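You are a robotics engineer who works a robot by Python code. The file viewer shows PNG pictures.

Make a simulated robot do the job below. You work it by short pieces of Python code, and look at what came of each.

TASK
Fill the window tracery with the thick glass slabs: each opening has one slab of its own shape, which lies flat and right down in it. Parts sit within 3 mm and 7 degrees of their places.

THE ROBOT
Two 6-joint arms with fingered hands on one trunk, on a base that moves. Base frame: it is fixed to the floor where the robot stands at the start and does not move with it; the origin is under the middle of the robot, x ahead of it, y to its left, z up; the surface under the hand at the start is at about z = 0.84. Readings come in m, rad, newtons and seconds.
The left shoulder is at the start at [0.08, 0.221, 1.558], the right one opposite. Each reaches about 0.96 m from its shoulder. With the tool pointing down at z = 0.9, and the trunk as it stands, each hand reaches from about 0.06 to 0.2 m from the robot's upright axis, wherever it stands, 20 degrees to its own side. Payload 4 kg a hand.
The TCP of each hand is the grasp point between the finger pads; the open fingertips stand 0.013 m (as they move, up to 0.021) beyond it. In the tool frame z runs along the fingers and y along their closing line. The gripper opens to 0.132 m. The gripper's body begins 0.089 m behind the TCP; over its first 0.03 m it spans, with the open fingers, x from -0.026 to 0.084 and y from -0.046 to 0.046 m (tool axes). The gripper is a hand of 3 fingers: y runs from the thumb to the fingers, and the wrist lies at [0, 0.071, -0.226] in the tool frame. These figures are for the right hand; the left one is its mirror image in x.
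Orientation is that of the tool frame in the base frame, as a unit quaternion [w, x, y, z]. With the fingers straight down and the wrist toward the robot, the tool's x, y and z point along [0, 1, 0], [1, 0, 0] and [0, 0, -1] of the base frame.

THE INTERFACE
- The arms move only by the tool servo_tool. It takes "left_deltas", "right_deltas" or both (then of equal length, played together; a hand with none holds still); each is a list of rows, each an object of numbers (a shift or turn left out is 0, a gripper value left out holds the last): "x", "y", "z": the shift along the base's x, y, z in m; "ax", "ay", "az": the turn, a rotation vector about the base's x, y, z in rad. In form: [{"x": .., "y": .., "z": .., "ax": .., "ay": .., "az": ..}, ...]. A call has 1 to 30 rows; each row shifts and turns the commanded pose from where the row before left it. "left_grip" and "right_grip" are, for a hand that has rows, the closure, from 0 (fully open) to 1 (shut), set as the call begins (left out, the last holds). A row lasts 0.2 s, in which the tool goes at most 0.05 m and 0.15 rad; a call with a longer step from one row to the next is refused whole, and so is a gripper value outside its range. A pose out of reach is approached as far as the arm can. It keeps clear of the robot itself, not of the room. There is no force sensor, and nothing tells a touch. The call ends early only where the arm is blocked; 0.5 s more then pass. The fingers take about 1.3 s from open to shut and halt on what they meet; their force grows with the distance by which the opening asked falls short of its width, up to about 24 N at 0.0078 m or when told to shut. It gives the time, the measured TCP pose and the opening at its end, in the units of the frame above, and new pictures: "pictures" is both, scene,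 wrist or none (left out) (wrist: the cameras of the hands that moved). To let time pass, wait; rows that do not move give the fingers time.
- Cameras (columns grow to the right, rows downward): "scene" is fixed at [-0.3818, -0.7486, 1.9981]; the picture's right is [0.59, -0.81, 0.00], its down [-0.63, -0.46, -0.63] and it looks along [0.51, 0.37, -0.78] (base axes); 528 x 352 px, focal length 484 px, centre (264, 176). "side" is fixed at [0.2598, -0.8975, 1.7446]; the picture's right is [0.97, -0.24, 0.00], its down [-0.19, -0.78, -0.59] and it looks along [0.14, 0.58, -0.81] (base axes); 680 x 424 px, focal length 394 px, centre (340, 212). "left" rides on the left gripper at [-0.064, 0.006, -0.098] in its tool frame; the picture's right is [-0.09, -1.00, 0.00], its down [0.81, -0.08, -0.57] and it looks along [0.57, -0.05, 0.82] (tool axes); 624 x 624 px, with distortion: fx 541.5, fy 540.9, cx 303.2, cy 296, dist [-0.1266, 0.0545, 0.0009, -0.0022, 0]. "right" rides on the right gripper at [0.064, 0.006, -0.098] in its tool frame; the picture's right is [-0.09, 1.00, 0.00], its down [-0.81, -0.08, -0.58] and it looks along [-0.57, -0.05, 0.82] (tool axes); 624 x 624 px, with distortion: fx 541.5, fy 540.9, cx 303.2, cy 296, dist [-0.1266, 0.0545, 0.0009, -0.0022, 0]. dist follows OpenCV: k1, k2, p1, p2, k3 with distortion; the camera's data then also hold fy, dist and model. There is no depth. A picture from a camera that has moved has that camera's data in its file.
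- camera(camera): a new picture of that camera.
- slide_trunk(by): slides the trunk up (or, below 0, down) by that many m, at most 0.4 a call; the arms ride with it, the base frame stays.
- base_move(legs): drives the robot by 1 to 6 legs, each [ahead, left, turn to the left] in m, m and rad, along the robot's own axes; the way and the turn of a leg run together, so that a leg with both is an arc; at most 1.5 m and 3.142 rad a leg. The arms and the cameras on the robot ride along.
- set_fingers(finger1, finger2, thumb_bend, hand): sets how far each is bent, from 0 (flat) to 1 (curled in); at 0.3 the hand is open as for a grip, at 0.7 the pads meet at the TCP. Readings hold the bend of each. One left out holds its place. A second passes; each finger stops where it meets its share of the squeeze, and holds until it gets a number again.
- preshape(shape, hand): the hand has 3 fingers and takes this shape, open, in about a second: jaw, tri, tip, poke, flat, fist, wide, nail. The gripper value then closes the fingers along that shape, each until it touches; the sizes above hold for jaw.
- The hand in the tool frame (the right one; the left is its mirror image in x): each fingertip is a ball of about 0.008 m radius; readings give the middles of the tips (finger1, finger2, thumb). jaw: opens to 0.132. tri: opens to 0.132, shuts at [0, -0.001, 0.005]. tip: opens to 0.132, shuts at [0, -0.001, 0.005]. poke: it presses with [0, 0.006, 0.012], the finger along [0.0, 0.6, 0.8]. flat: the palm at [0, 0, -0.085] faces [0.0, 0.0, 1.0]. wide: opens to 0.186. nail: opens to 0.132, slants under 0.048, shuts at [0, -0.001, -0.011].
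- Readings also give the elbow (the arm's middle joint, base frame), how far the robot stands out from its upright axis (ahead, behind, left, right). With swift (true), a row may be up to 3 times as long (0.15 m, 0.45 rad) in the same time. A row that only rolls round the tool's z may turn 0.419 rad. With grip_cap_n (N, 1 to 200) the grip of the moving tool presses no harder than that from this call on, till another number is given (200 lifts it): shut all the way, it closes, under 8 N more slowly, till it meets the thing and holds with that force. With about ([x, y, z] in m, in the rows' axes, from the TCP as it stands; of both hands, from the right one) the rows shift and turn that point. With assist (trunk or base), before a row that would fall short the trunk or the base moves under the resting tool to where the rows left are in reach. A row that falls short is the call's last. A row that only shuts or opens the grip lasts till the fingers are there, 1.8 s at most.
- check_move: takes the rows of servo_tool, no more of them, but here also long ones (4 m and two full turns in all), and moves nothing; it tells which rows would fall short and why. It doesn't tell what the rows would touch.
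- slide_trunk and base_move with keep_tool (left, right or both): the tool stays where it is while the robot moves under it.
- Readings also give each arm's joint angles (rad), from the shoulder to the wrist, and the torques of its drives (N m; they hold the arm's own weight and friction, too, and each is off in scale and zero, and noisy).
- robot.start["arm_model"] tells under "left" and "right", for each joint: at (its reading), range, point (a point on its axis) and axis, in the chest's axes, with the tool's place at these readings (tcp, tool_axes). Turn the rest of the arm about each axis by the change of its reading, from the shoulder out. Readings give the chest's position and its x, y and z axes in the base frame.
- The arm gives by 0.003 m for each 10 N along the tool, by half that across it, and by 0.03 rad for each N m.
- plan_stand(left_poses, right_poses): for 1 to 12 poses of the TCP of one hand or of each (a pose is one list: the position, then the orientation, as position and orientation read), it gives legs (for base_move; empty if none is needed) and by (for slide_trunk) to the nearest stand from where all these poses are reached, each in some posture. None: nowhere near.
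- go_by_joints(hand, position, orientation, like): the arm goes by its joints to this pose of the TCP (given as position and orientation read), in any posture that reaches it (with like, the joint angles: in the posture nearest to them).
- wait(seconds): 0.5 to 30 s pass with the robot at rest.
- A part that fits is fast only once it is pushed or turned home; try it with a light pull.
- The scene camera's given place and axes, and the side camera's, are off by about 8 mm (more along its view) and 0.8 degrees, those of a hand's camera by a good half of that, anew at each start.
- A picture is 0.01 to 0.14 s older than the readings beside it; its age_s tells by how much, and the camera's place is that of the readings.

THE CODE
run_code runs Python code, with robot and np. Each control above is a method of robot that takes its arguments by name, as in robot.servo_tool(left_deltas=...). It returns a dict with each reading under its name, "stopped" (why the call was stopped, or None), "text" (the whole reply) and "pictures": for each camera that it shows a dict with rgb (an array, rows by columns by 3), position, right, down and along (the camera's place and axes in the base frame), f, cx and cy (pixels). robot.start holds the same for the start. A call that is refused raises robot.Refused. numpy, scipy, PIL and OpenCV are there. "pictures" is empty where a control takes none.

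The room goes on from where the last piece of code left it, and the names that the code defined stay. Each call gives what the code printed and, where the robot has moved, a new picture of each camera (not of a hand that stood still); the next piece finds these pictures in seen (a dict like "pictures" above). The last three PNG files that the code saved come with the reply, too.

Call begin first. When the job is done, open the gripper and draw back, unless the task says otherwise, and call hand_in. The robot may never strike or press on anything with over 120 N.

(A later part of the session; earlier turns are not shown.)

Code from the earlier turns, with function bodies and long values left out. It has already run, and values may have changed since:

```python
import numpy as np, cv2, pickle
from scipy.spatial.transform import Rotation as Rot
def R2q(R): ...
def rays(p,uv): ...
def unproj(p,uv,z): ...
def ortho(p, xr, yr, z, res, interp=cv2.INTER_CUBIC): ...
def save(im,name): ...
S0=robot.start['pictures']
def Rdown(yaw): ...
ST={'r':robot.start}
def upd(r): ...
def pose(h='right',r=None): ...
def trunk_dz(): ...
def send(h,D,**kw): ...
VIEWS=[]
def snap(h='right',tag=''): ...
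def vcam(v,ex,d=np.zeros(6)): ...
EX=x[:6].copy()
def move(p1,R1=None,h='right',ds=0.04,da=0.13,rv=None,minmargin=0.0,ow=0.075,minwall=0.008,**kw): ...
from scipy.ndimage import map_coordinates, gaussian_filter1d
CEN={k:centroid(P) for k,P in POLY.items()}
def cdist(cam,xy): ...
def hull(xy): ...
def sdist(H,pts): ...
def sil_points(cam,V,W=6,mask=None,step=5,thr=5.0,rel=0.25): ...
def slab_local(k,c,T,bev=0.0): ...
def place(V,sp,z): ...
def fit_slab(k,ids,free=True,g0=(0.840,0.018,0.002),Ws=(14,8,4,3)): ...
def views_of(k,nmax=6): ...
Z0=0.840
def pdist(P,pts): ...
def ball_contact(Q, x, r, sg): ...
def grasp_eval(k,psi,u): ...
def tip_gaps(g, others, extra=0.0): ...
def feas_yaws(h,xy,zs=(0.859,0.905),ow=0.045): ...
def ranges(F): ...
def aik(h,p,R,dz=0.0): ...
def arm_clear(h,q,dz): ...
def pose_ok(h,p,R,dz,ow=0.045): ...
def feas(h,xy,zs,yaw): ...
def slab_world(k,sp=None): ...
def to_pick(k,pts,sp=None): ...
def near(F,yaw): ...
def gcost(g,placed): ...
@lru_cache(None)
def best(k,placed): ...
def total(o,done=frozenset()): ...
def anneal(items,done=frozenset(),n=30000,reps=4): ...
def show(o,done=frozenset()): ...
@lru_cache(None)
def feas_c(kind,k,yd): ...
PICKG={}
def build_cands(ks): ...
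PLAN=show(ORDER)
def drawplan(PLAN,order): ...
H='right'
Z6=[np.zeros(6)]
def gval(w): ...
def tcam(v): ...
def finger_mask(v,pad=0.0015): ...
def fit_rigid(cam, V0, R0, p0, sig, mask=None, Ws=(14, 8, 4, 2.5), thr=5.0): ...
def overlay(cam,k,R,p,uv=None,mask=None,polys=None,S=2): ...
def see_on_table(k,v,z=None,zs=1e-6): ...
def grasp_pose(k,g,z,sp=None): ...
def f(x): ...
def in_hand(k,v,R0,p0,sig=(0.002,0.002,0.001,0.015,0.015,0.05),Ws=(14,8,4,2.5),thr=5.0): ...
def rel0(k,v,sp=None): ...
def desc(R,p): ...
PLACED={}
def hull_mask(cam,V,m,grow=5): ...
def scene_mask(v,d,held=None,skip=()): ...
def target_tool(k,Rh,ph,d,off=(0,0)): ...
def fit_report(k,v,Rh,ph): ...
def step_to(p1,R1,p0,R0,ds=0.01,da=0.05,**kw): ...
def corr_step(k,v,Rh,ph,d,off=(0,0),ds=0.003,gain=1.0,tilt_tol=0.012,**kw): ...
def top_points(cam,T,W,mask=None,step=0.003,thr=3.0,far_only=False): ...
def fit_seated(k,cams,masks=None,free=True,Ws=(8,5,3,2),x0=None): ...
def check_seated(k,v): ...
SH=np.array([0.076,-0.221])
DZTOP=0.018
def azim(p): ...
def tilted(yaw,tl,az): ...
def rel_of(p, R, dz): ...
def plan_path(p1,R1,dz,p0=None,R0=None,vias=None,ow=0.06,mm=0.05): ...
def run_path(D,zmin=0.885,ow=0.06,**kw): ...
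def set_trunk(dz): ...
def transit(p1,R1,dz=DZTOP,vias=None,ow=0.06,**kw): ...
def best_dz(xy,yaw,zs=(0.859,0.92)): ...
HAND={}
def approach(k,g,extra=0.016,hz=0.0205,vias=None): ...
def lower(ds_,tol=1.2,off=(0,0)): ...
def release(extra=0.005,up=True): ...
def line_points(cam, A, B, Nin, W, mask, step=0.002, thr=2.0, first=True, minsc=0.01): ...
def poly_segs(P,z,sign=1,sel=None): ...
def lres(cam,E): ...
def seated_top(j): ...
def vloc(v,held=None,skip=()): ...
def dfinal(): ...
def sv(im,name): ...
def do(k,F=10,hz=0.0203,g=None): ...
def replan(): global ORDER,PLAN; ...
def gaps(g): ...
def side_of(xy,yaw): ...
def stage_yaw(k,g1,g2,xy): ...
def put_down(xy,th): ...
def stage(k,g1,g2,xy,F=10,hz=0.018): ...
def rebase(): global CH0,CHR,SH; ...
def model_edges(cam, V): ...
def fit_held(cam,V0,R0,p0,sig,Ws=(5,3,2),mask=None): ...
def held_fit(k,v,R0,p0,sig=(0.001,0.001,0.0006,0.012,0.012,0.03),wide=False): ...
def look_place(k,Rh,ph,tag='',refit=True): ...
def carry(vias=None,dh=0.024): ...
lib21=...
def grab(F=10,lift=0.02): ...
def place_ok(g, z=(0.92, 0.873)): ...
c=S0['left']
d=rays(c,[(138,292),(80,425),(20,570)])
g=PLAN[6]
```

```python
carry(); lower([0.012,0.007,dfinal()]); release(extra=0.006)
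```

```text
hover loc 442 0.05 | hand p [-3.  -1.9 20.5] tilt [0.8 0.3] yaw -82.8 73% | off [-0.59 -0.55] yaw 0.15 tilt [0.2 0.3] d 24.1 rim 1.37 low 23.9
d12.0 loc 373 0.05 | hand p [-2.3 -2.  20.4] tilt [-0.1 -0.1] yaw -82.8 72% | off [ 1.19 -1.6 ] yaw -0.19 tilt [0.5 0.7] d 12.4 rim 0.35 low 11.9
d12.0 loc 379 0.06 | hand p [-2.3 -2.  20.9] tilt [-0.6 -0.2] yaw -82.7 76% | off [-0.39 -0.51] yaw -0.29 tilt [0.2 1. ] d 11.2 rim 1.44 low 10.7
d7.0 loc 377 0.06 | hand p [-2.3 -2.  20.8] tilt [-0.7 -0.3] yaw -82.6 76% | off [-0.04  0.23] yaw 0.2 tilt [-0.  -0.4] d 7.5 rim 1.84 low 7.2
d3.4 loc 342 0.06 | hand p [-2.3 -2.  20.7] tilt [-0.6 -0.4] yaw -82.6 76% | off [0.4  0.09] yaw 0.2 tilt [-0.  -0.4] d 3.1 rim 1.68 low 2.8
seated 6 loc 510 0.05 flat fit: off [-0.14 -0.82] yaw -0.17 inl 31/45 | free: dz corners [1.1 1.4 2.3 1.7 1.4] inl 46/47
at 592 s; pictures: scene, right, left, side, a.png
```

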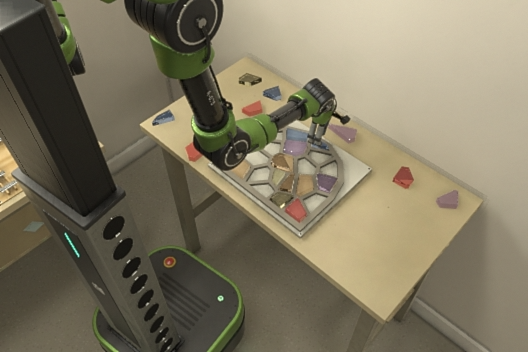

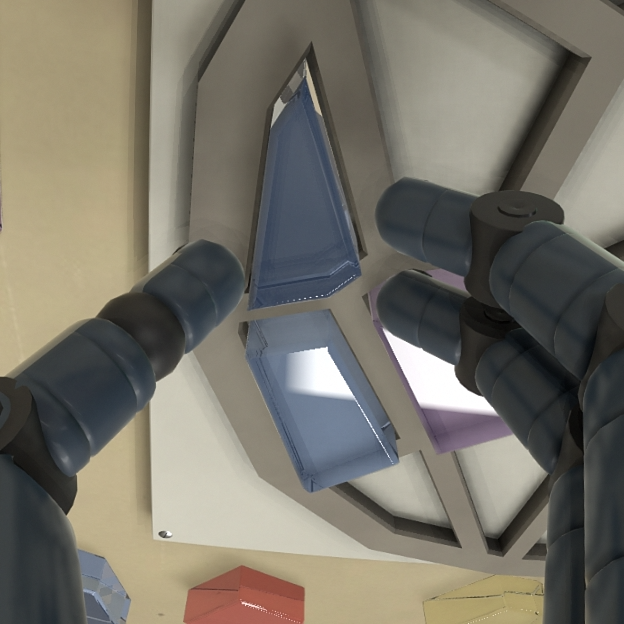

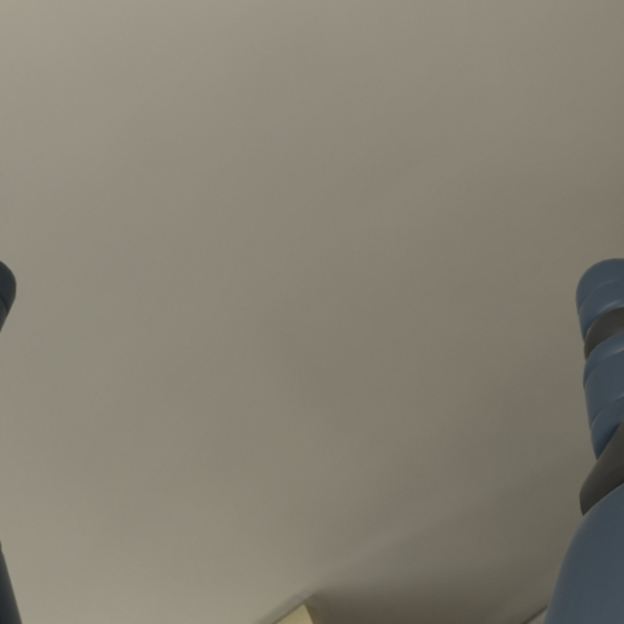

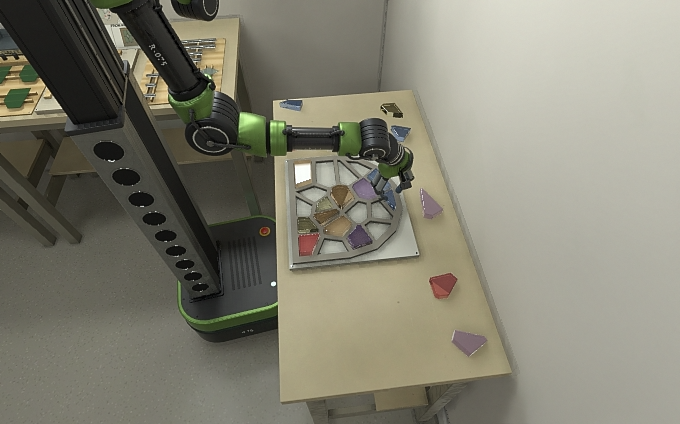

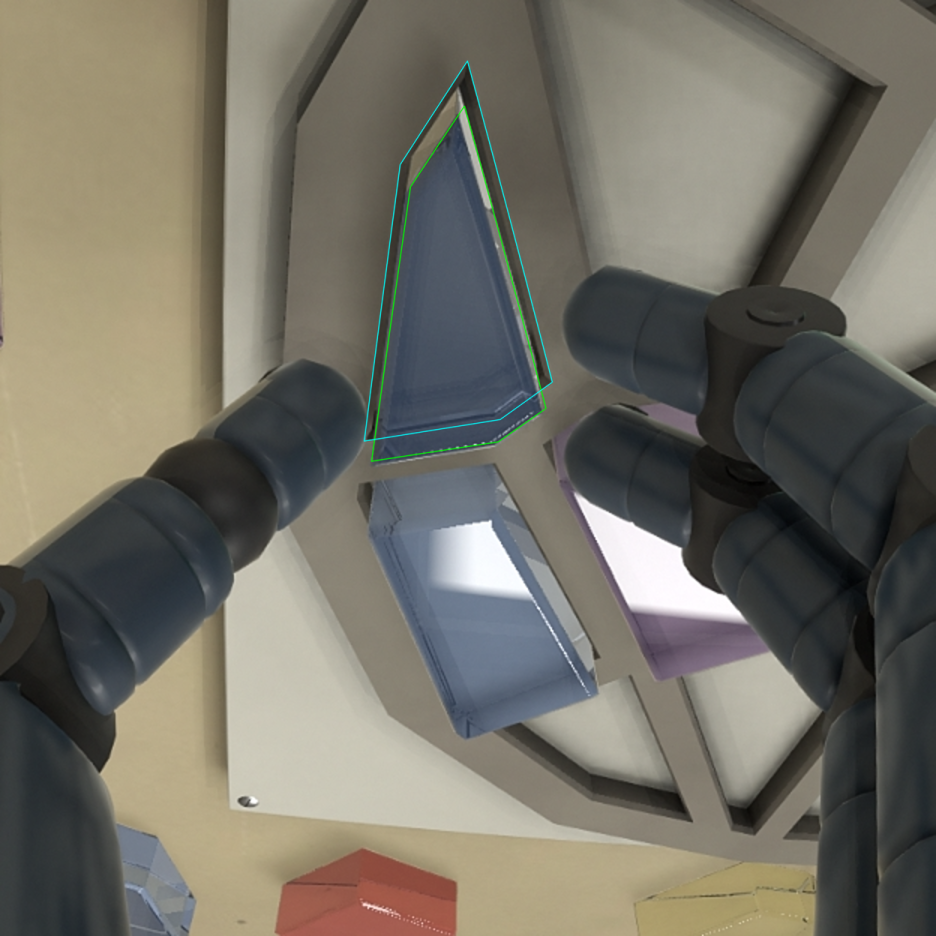

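```python
g=PLAN[20]; print(gaps(g),PLACED[13]-np.r_[CEN[13],0],[pose_ok(H,np.r_[g['c'],z],Rdown(g['psi']),DZTOP)[0] for z in(0.875,0.92)])
approach(20,g,hz=0.0208); grab(F=9); carry(); lower([0.012,0.0095,0.0068]); sv(HAND['v']['ov'](),'a.png'); print(HAND['v']['tips'])
```

```text
{13: array([-1.3, -1.5, 52.9])} [-0.0002 -0.0002 -0.01  ] [np.float64(0.5808070635981313), np.float64(0.4795057715243374)]
pick 20 yaw -118 dz 0.018 margin 0.55
 moved since survey [-0.5  0.1  0.1] n 137 e 0.34
 low: err [ 0.  -0.5  1. ] yaw 0.3 z read 20.7 143 0.22
 low: err [ 0.1 -0.2 -0.5] yaw 0.3 z read 20.1 162 0.29
 before p [ 2.1 -2.  20.3] tilt [-0.3 -0.4] yaw 165.3
 closed p [ 2.  -1.7 20.6] tilt [ 0. -0.] yaw 165.4 78% width 34.4/38.6
 lifted p [ 2.  -1.8 20.7] tilt [0.4 0.2] yaw 165.4 77%
hover loc 263 0.06 | hand p [ 2.2 -2.2 20.6] tilt [0.  1.1] yaw 165.2 75% | off [-0.85  2.07] yaw 0.13 tilt [0.8 0.8] d 24.8 rim 0.29 low 24.3
d12.0 loc 228 0.06 | hand p [ 2.7 -2.3 20.3] tilt [-0.5  1.2] yaw 165.4 90% | off [-0.61  0.12] yaw -0.04 tilt [0.6 0.2] d 11.8 rim 1.54 low 11.4
d9.5 loc 221 0.08 | hand p [ 2.8 -2.3 20.2] tilt [-0.6  1.3] yaw 165.4 91% | off [0.1  0.34] yaw -0.04 tilt [0.6 0.2] d 9.4 rim 1.78 low 9.0
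d6.8 loc 210 0.11 | hand p [ 2.3 -2.2 20.7] tilt [0.8 0. ] yaw 165.3 93% | off [ 0.38 -0.12] yaw -0.04 tilt [0.6 0.2] d 6.7 rim 1.8 low 6.3
[[ 0.0119  0.0272  0.0032]
 [-0.0119  0.0228  0.0039]
 [-0.0004 -0.0265  0.0042]]
at 626 s; pictures: scene, right, side, a.png
```

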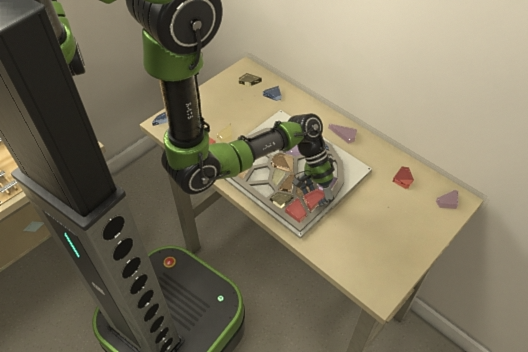

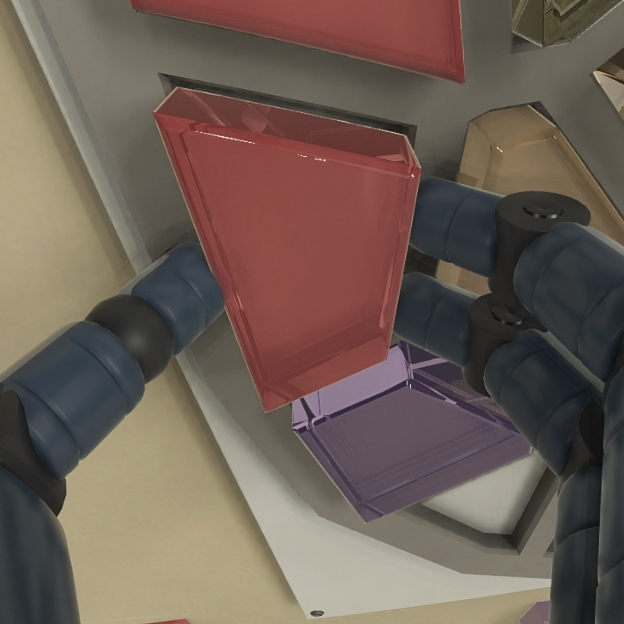

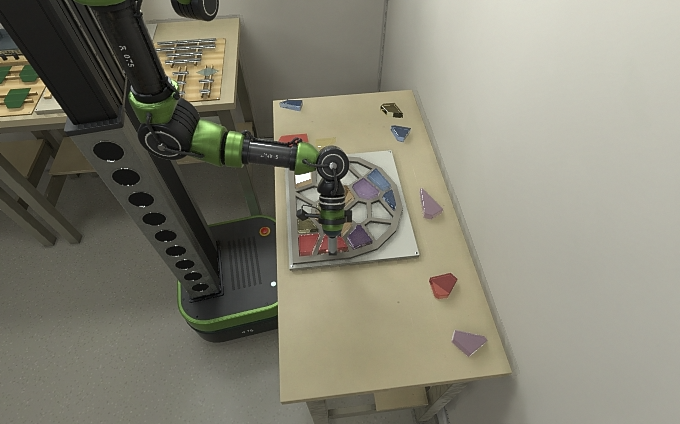

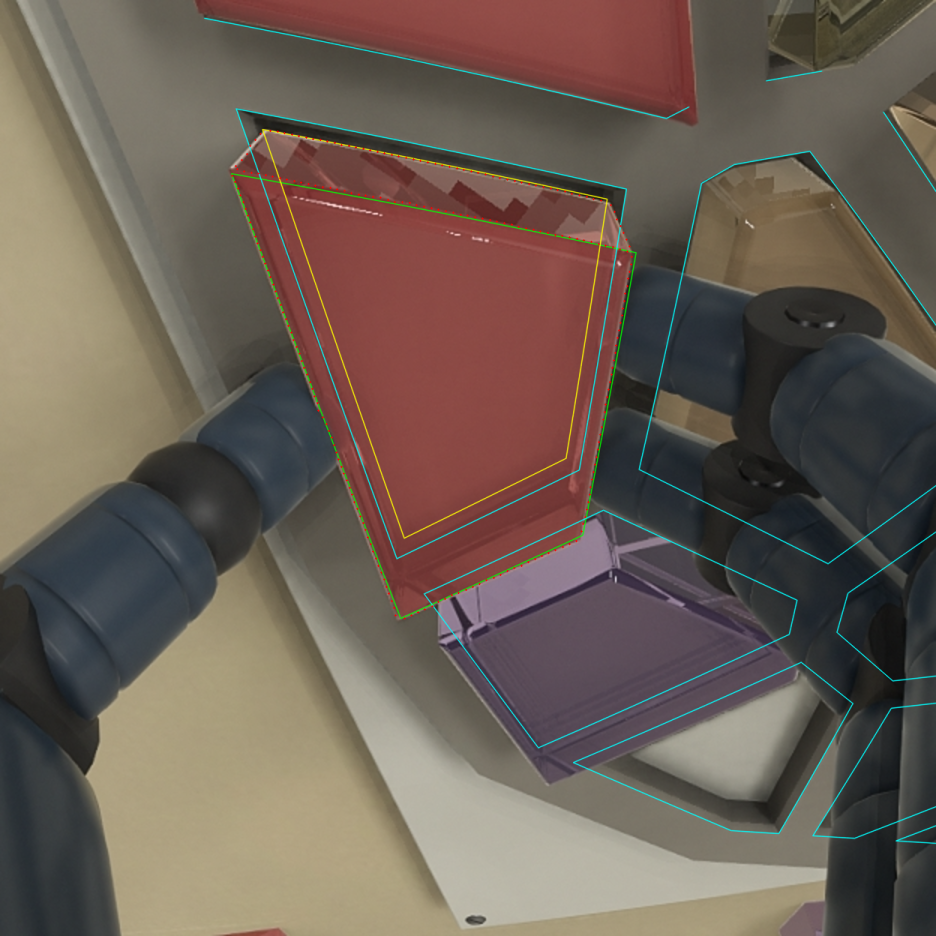

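```python
lib22=r'''
def bend_of(y,thumb=False): return float(0.3+((0.0749 if thumb else 0.0739)-abs(y))/0.165)
def release_tight(df=0.0018,dt=0.005):
    k=HAND['k']; t=np.mean([w['tips'] for w in VIEWS[-3:]],0)
    b=[bend_of(t[0,1]+df),bend_of(t[1,1]+df),bend_of(t[2,1]-dt,True)]; print(' bend',ST['r']['right_bend'],'->',np.round(b,3))
    r=upd(robot.set_fingers(finger1=b[0],finger2=b[1],thumb_bend=b[2],hand=H)); PLACED[k]=np.r_[CEN[k],0]
    v=snap(tag='rel%d'%k); print(' tips',(t[:,1]*1e3).round(1),'->',(v['tips'][:,1]*1e3).round(1),'z',(v['tips'][:,2]*1e3).round(1)); sv(check_seated(k,v),'b.png')
def lift_off():
    k=HAND['k']; p,R=pose(); step_to(p+[0,0,0.025],R,p,R,ds=0.005)
    v=snap(tag='seated%d'%k); sv(check_seated(k,v),'a.png'); HAND.clear()
'''
open('lib22.py','w').write(lib22); exec(lib22)
release_tight()
```

```text
bend [0.59, 0.61, 0.59] -> [0.572 0.595 0.563]
 tips [ 27.2  23.4 -26.5] -> [ 29.3  25.5 -29.9] z [4.3 5.1 4.1]
seated 20 loc 219 0.13 flat fit: off [ 0.7 -0.9] yaw -0.01 inl 57/58 | free: dz corners [-0.7 -0.6 -0.5 -0.4] inl 58/58
at 628 s; pictures: scene, right, side, b.png
```

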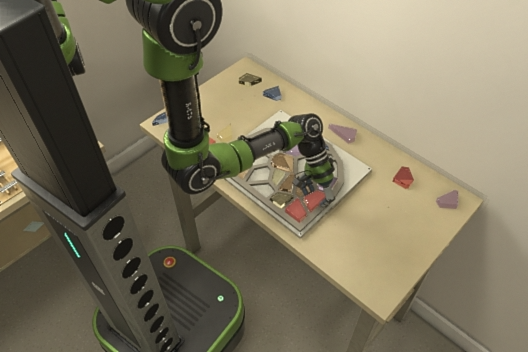

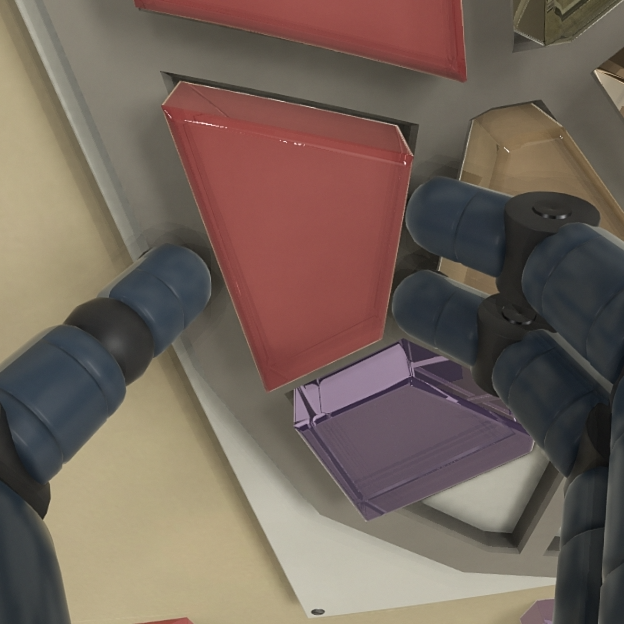

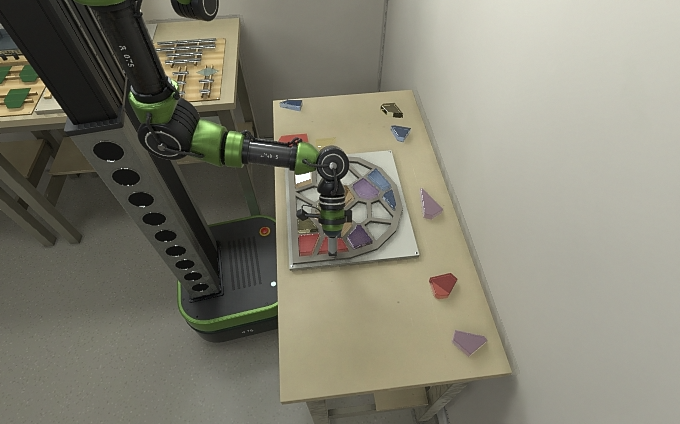

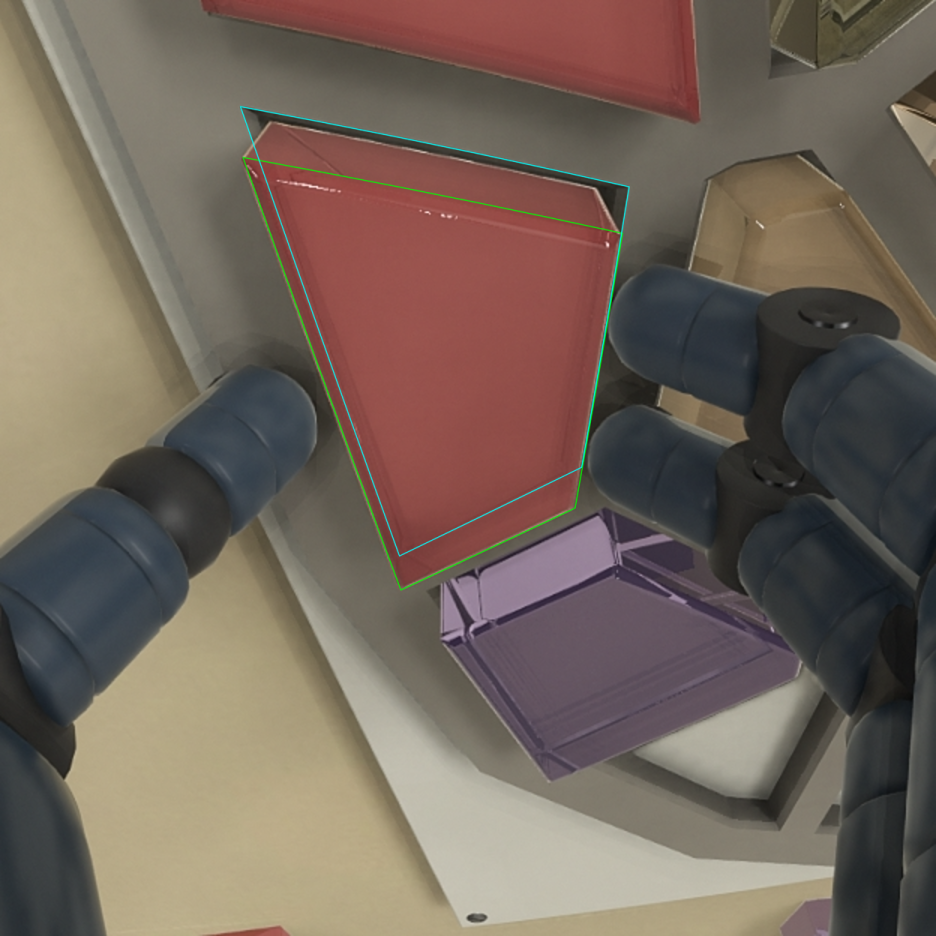

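```python
lift_off()
def gcost(g,placed):
    if not g['pconf']<=placed: return 1e3
    p=np.zeros(3)
    for j,x in g['pen'].items():
        if j in placed: p=np.maximum(p,x)
    f=max(p[0],p[1]); t=p[2]
    return g['base']+10*f+10*t+10*f*t
replan()
print({k:(round(np.degrees(PICKG[k]['psi'])),np.degrees(PICKG[k]['ang']).round(),round(PICKG[k]['com']*1e3),round(PICKG[k]['corner']*1e3)) for k,g in PLAN.items()})
```

```text
seated 20 loc 309 0.09 flat fit: off [ 0.8  -0.86] yaw -0.02 inl 64/67 | free: dz corners [-0.6 -0.7  0.3  1.5] inl 67/67
236 [16, 8, 10, 9, 2, 17, 3, 4]
16 cost   15 psi -132 pickyaw   15 u   0 w  47 ang [-6. -6. -4.] com 0.7 cor 6.1 cross 0 dz (0, 0.02) {} 
 8 cost   46 psi  147 pickyaw -169 u  10 w  59 ang [19. 19. -1.] com 8.4 cor 3.1 cross 1 dz (-0.24, 0.02) {} 
10 cost   18 psi  120 pickyaw   87 u   2 w  54 ang [3. 3. 3.] com 1.6 cor 4.4 cross 0 dz (-0.06, 0.02) {11: [1.2, 1.2, 0.0]} 
 9 cost   38 psi  -60 pickyaw   59 u   0 w  50 ang [3. 3. 3.] com 0.4 cor 4.2 cross 0 dz (-0.3, 0.02) {10: [0.0, 0.0, 1.5]} 
 2 cost   20 psi  171 pickyaw   85 u   0 w  53 ang [-2. -2. -1.] com 0.2 cor 22.6 cross 0 dz (0.02, 0.02) {1: [1.3, 1.2, 0.0]} 
17 cost   23 psi  165 pickyaw   75 u   0 w  41 ang [7. 7. 6.] com 1.0 cor 7.0 cross 0 dz (0.02, 0.02) {15: [0.0, 0.0, 1.5]} 
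 3 cost   53 psi -177 pickyaw  177 u  -2 w  40 ang [-11. -11. -21.] com 0.4 cor 19.8 cross 0 dz (0.02, 0.02) {2: [1.3, 1.3, 0.0]} 
 4 cost   22 psi -147 pickyaw -113 u  -2 w  29 ang [-9. -9. -9.] com 0.7 cor 18.0 cross 0 dz (0.02, 0.02) {3: [1.3, 1.3, 0.0]} 
regrasp [16, 9, 2, 3]
{16: (45, array([7., 7., 3.]), 5, 5), 8: (42, array([-24., -24., -25.]), 0, 9), 10: (120, array([3., 3., 3.]), 2, 4), 9: (42, array([25., 25., 26.]), 0, 11), 2: (-9, array([1., 1., 2.]), 0, 35), 17: (165, array([7., 7., 6.]), 1, 7), 3: (-171, array([-17., -17., -15.]), 0, 16), 4: (-147, array([-9., -9., -9.]), 1, 18)}
at 630 s; pictures: scene, right, side, a.png
```

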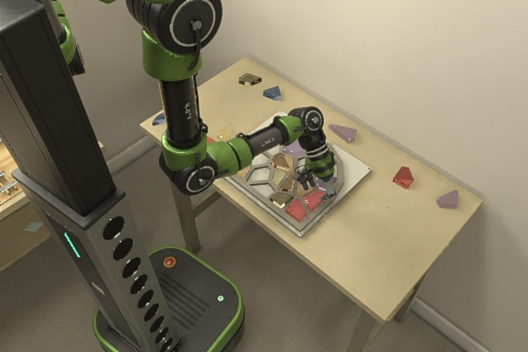

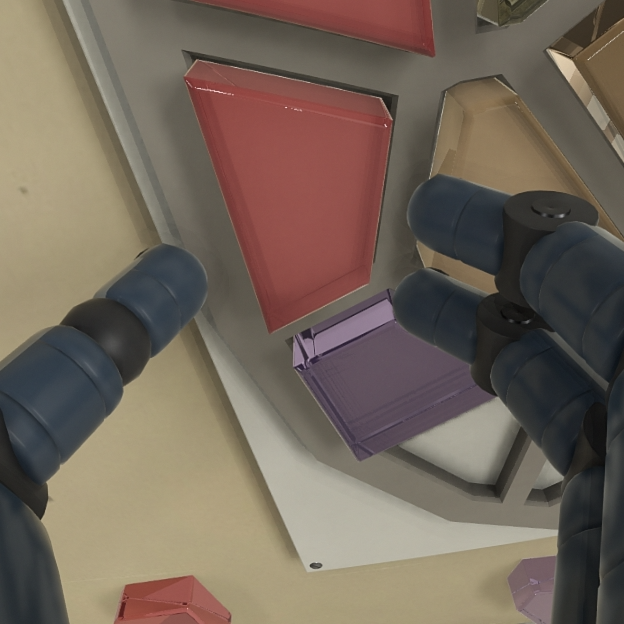

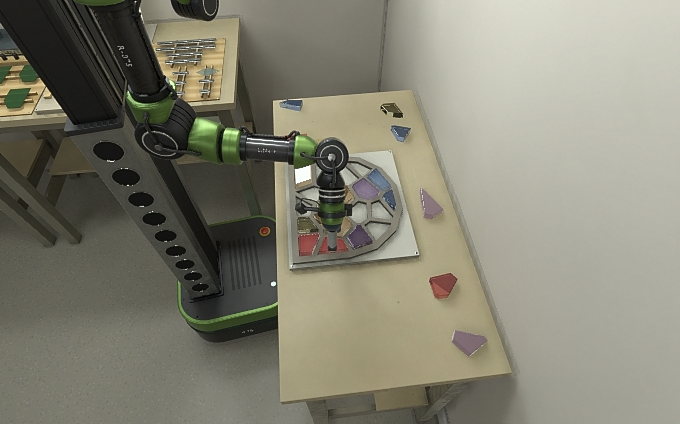

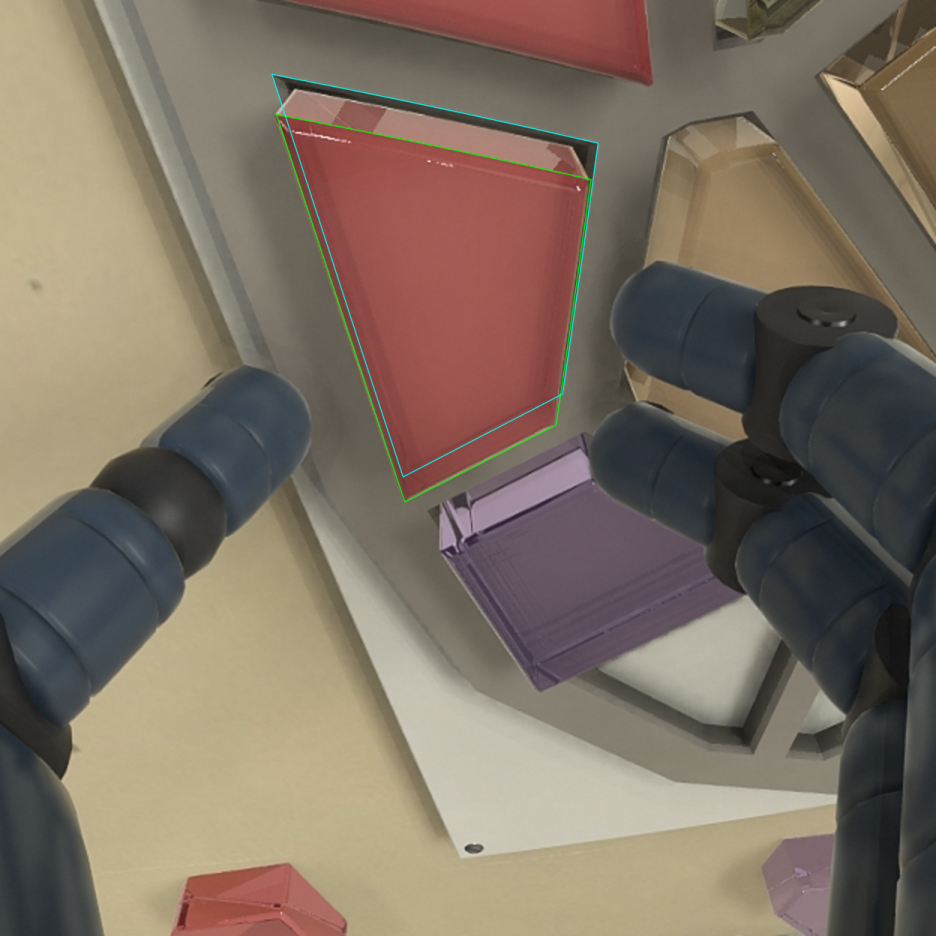

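```python
sv(stage(16,PICKG[16],PLAN[16],(0.38,-0.57),F=12),'b.png'); print(gaps(PLAN[16]))
```

```text
pick 16 yaw -168 dz -0.162 margin 0.26
 moved since survey [ 0.6  0.8 -0.2] n 145 e 0.23
 low: err [ 0.1 -0.2  1. ] yaw -0.1 z read 18.2 170 0.23
 low: err [ 0.1 -0.6 -0.2] yaw -0.1 z read 17.4 161 0.24
 before p [ 4.1 -1.8 17.8] tilt [ 0. -0.] yaw 134.9
 closed p [ 3.6 -1.8 17.8] tilt [1.4 0. ] yaw 134.6 86% width 43.6/48.0
 lifted p [ 3.6 -1.7 18. ] tilt [1.6 0.1] yaw 134.5 86%
 stage yaw -15 margin 0.33
 in hand p [ 3.7 -1.9 17.6] tilt [0.7 1.5] yaw 135.7 165
 staged [ 0.2 -0.4  0.6] 143 0.21
{}
at 666 s; pictures: scene, right, side, b.png
```

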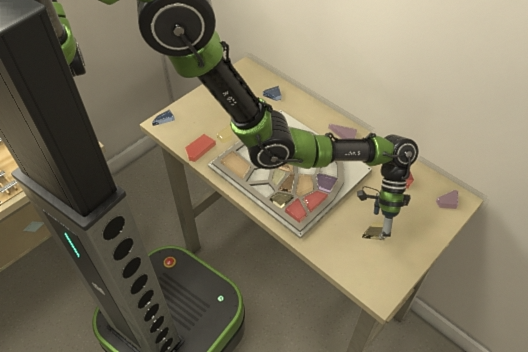

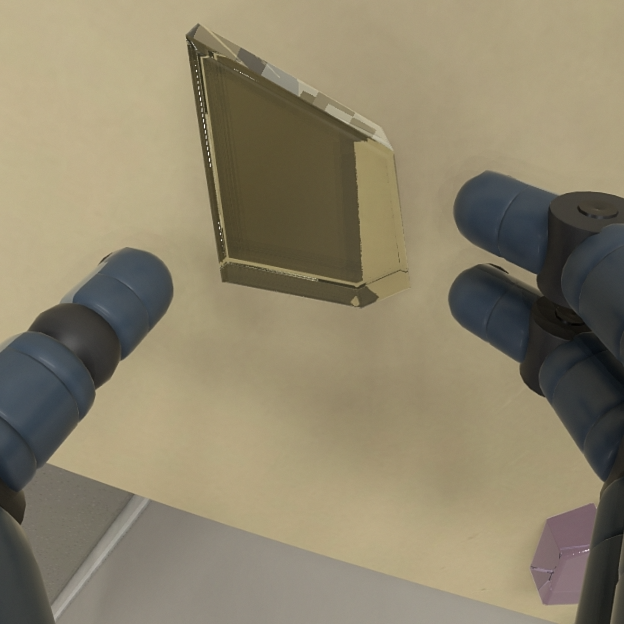

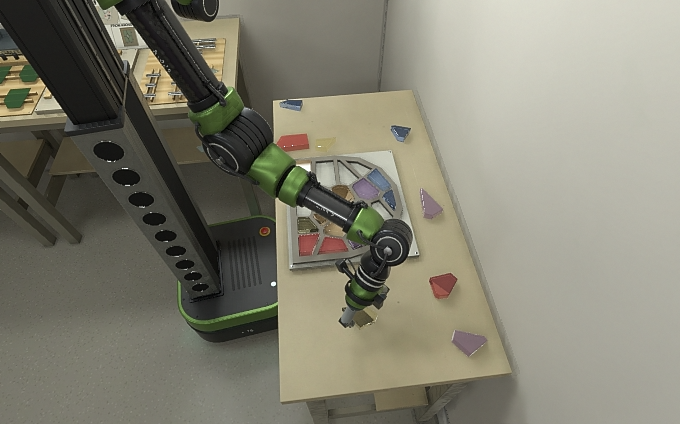

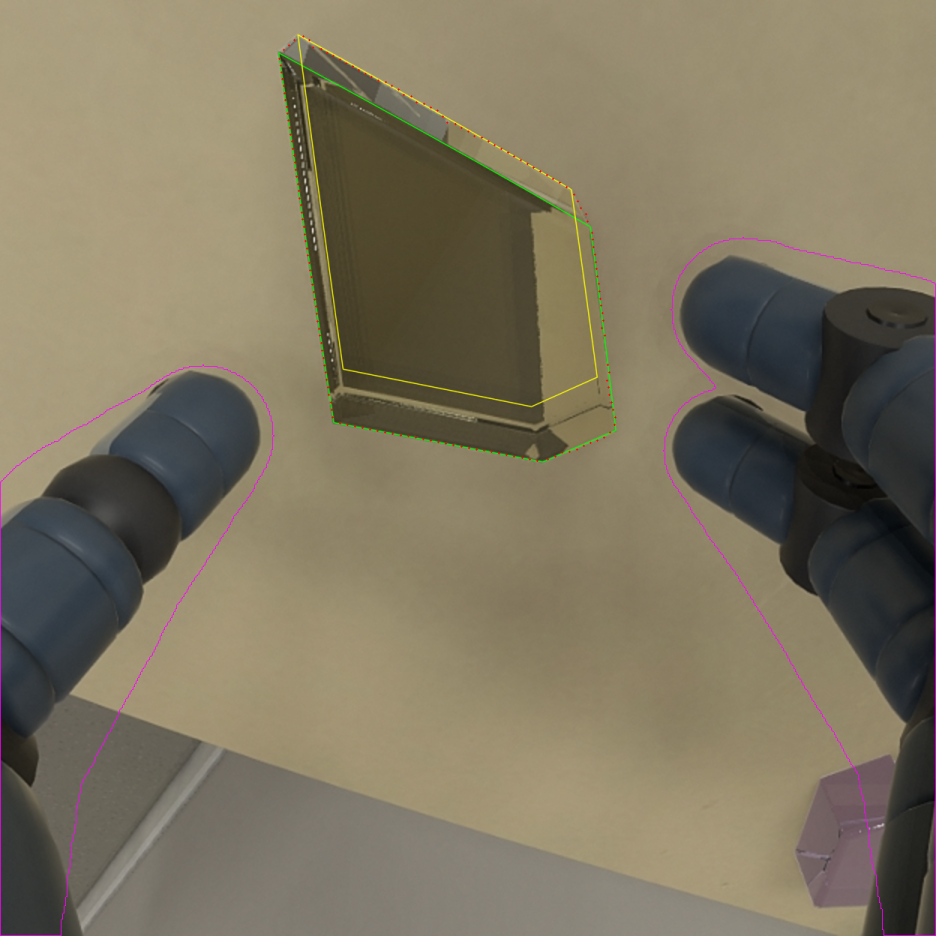

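```python
do(16,F=10)
```

```text
pick 16 yaw -146 dz 0.018 margin 0.50
 moved since survey [ 1.1  0.7 -0.1] n 128 e 0.24
 low: err [-0.6 -0.5  1. ] yaw 0.0 z read 20.9 163 0.26
 low: err [ 0.7  0.1 -0.1] yaw 0.0 z read 19.5 162 0.25
 before p [ 0.7  1.  20.2] tilt [ 0.2 -0.2] yaw -42.0
 closed p [-0.   0.4 19.7] tilt [0.7 0.9] yaw -41.9 78% width 43.6/47.3
 lifted p [ 0.   0.3 19.8] tilt [0.8 1.2] yaw -41.9 80%
hover loc 184 0.11 | hand p [ 0.2  0.3 19.7] tilt [1.  0.3] yaw -42.0 74% | off [ 0.11 -1.55] yaw -0.18 tilt [0.8 0.5] d 23.4 rim 0.63 low 22.8
d12.0 loc 168 0.10 | hand p [ 0.5  0.4 19.7] tilt [ 1. -0.] yaw -41.8 77% | off [ 0.31 -0.05] yaw 0.16 tilt [0.1 0.1] d 11.9 rim 1.85 low 11.8
d7.0 loc 155 0.09 | hand p [ 0.4  0.3 19.7] tilt [1.1 0.5] yaw -41.8 75% | off [-0.07 -0.36] yaw 0.2 tilt [0.1 0.2] d 7.1 rim 1.71 low 7.0
d4.2 loc 152 0.09 | hand p [ 0.4  0.3 19.6] tilt [1.2 0.4] yaw -41.9 75% | off [-0.15  0.45] yaw -0.31 tilt [0.2 0.2] d 4.5 rim 1.46 low 4.3
seated 16 loc 269 0.10 flat fit: off [-0.    0.33] yaw -0.23 inl 63/69 | free: dz corners [ 0.2 -0.2 -0.1  1.2  1.3] inl 62/68
at 705 s; pictures: scene, right, side, a.png
```

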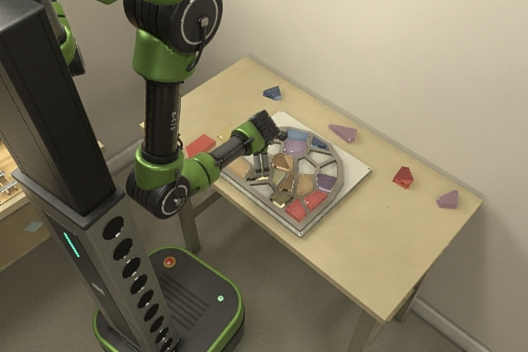

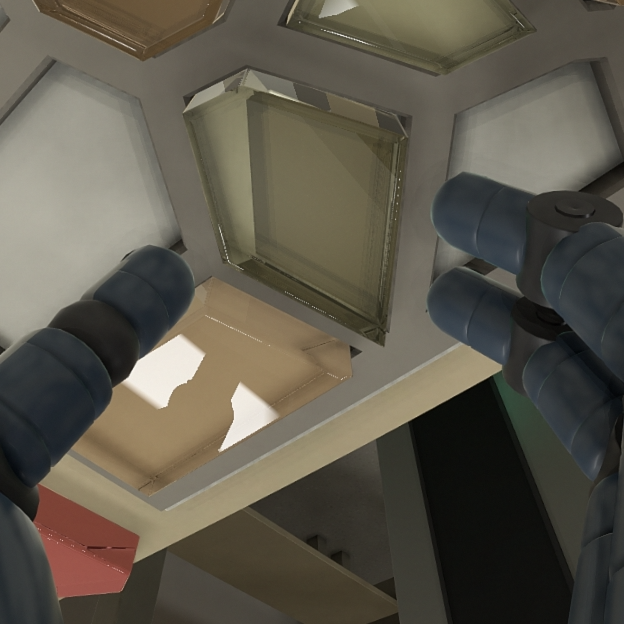

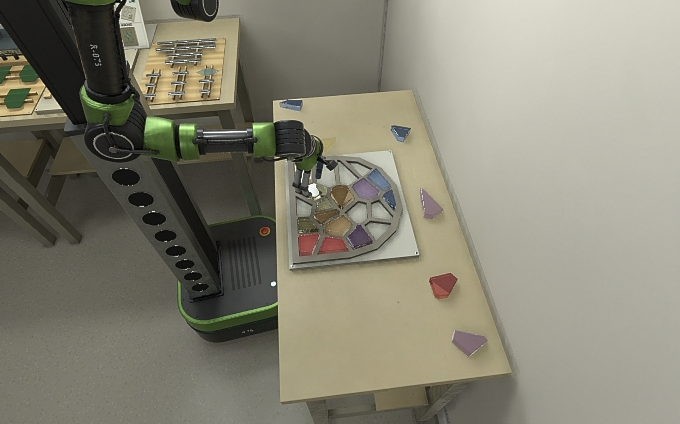

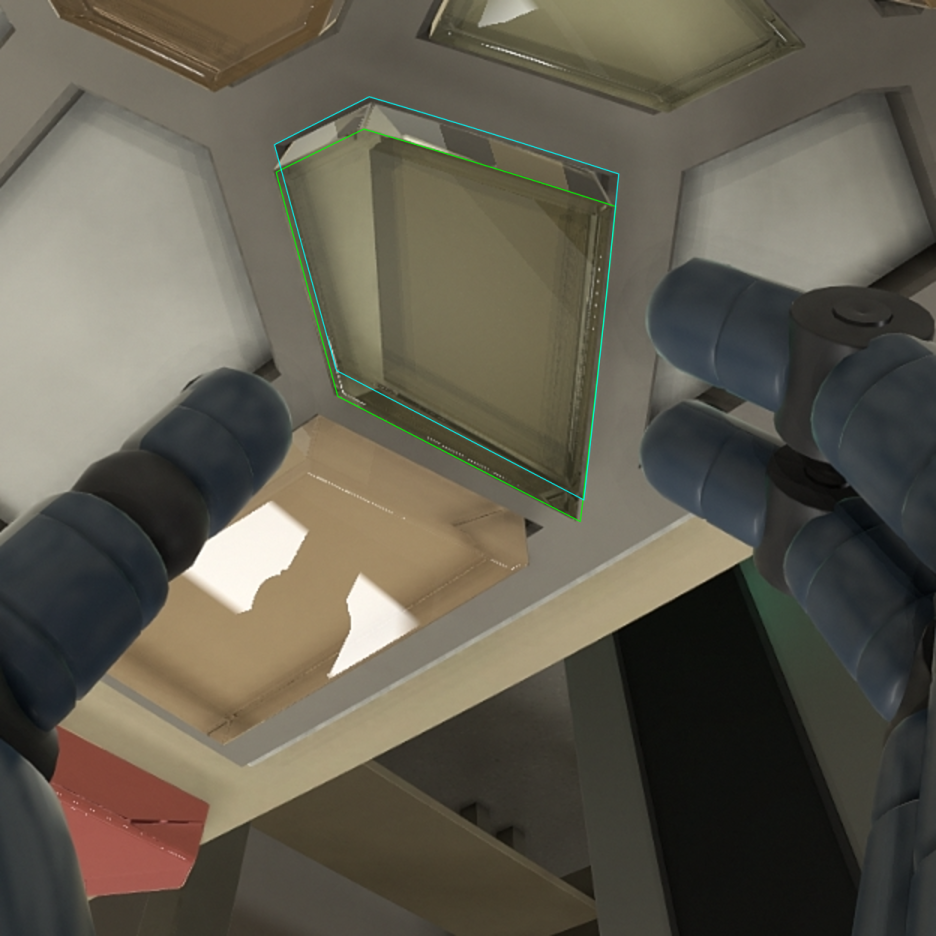

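```python
g=PLAN[17]; print(gaps(g),[pose_ok(H,np.r_[g['c'],z],Rdown(g['psi']),DZTOP)[0] for z in(0.875,0.92)])
approach(17,g,hz=0.0208); grab(F=9); sv(HAND['im'],'b.png'); carry(); lower([0.012,0.0095,0.0072]); sv(HAND['v']['ov'](),'a.png'); print(HAND['v']['tips'])
```

```text
{15: array([54.2, 59.3, -1.8])} [np.float64(0.3943084823810241), np.float64(0.33538272801376223)]
pick 17 yaw 75 dz 0.018 margin 0.00
Traceback (most recent call last):
  File "code67", line 3, in <module>
    approach(17,g,hz=0.0208); grab(F=9); sv(HAND['im'],'b.png'); carry(); lower([0.012,0.0095,0.0072]); sv(HAND['v']['ov'](),'a.png'); print(HAND['v']['tips'])
    ~~~~~~~~^^^^^^^^^^^^^^^^
Exception: bad path {'margin': np.float64(0.003), 'wall': np.float64(0.076), 'zmin': np.float64(0.905), 'jump': np.float64(0.1), 'q': array([-0.6852,  0.2652,  0.    ,  1.1801, -0.4294, -2.0042, -0.7022])}
at 707 s; pictures: scene, right, left, side
```

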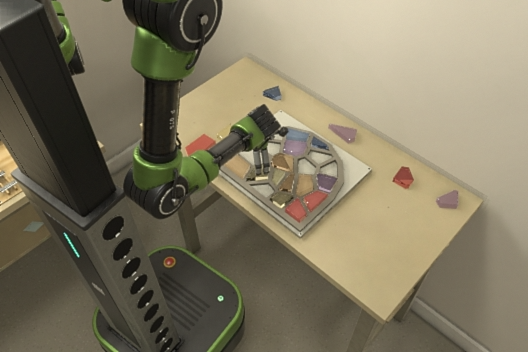

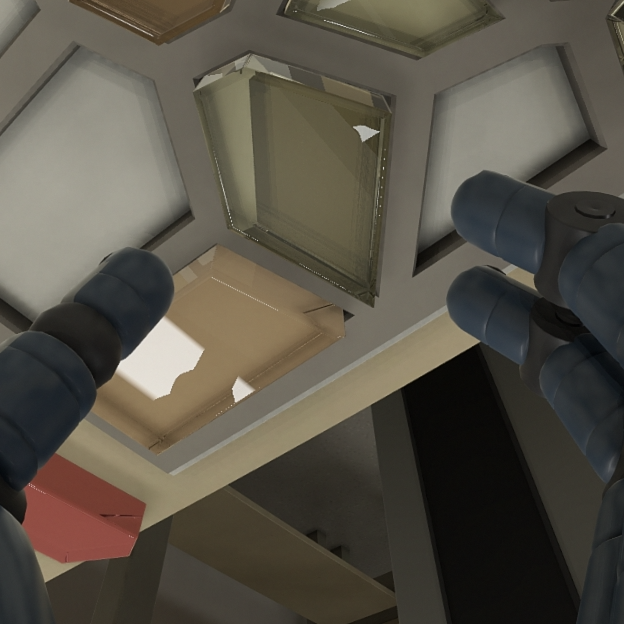

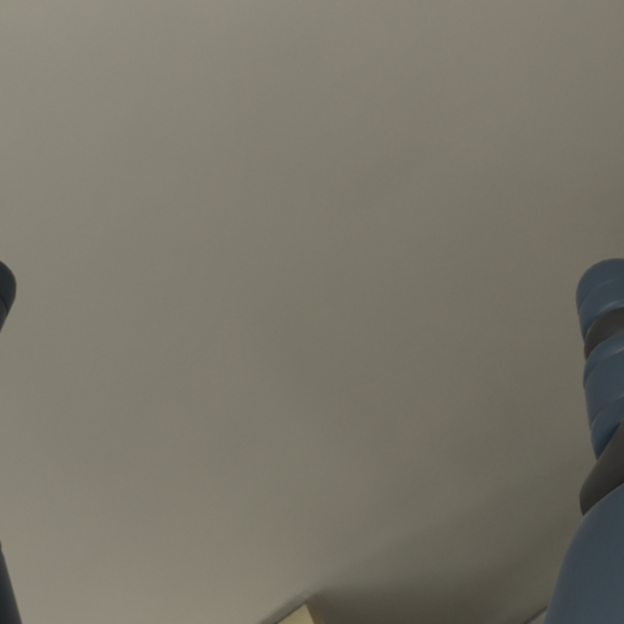

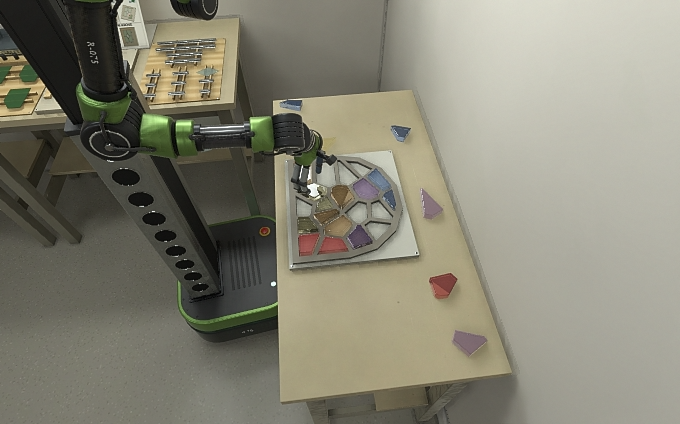

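```python
lib23=r'''
def top_z(xy,R,dz):
    for z in(0.92,0.91,0.90,0.893):
        if pose_ok(H,np.r_[xy,z],R,dz)[0]>0.04: return z
    return 0.893
def transit(p1,R1,dz=DZTOP,vias=None,ow=0.06,**kw):
    p1=np.array(p1,float)
    if dz>trunk_dz(): set_trunk(dz)
    cur=trunk_dz(); up=max(0,cur-dz) if cur-dz>0.004 else 0
    p0,R0=pose(); pre=[];post=[]
    if p0[2]<0.915:
        z=top_z(p0[:2],R0,cur)
        if z>p0[2]+0.002: move(np.r_[p0[:2],z],R0,ds=0.02,ow=ow)
        if z<0.915: r=rel_of(*pose(),cur); pre=[(np.r_[p0[:2],0.92],r+np.sign(r)*0.4)]
    if p1[2]<0.921 and not up:
        z=top_z(p1[:2],R1,cur)
        if z<0.915: r=rel_of(np.r_[p1[:2],z],R1,cur); post=[(p1.copy(),r+np.sign(r)*0.4)]; p1[2]=z
    p1=p1+[0,0,up]; r0,r1=rel_of(*pose(),cur),rel_of(p1,R1,cur)
    if vias is None:
        X=np.r_[SH+[0.468,0],0.925]; vias=[(X,np.sign(r0)*1.3),(X,np.sign(r1)*1.3)] if r0*r1<0 else []
    D,tl=plan_path(p1,R1,cur,vias=pre+vias+post,ow=ow); run_path(D,zmin=0.879,ow=ow,**kw)
    if up: set_trunk(dz)
    return tl
'''
open('lib23.py','w').write(lib23); exec(lib23)
approach(17,g,hz=0.0208); grab(F=9); sv(HAND['im'],'b.png'); carry(); lower([0.012,0.0095,0.0072]); sv(HAND['v']['ov'](),'a.png'); print(HAND['v']['tips'])
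```

```text
pick 17 yaw 75 dz 0.018 margin 0.00
 moved since survey [ 0.3 -1.3 -0. ] n 78 e 0.38
 low: err [ 0.1 -0.7  0.5] yaw 0.1 z read 20.9 150 0.24
 before p [ 0.1  2.4 21.3] tilt [ 0.2 -0. ] yaw -104.9
 closed p [-0.1  2.6 21.2] tilt [0.2 1.1] yaw -104.8 65% width 38.0/40.7
 lifted p [-1.3  2.5 22.7] tilt [1.6 2.1] yaw -104.6 73%
hover loc 465 0.09 | hand p [-1.   2.3 22.1] tilt [0.4 1.8] yaw -104.7 64% | off [0.21 0.1 ] yaw -0.03 tilt [0.1 0.1] d 23.3 rim 1.91 low 23.3
d12.0 loc 391 0.09 | hand p [-0.7  2.3 22. ] tilt [0.4 1.5] yaw -104.6 71% | off [-0.01 -0.48] yaw -0.05 tilt [0.9 1. ] d 12.8 rim 1.67 low 12.2
d9.5 loc 399 0.09 | hand p [-0.5  2.6 21.5] tilt [0.5 0.7] yaw -104.6 82% | off [0.11 0.29] yaw -0.03 tilt [ 0.  -0.2] d 9.7 rim 1.85 low 9.6
d7.2 loc 380 0.10 | hand p [-0.5  2.5 21.5] tilt [0.6 0.8] yaw -104.5 84% | off [-0.16  0.38] yaw -0.04 tilt [ 0.  -0.2] d 7.0 rim 1.93 low 6.9
[[ 0.0115  0.0254  0.0048]
 [-0.0116  0.0281  0.005 ]
 [ 0.0001 -0.0272  0.0041]]
at 741 s; pictures: scene, right, side, b.png, a.png
```

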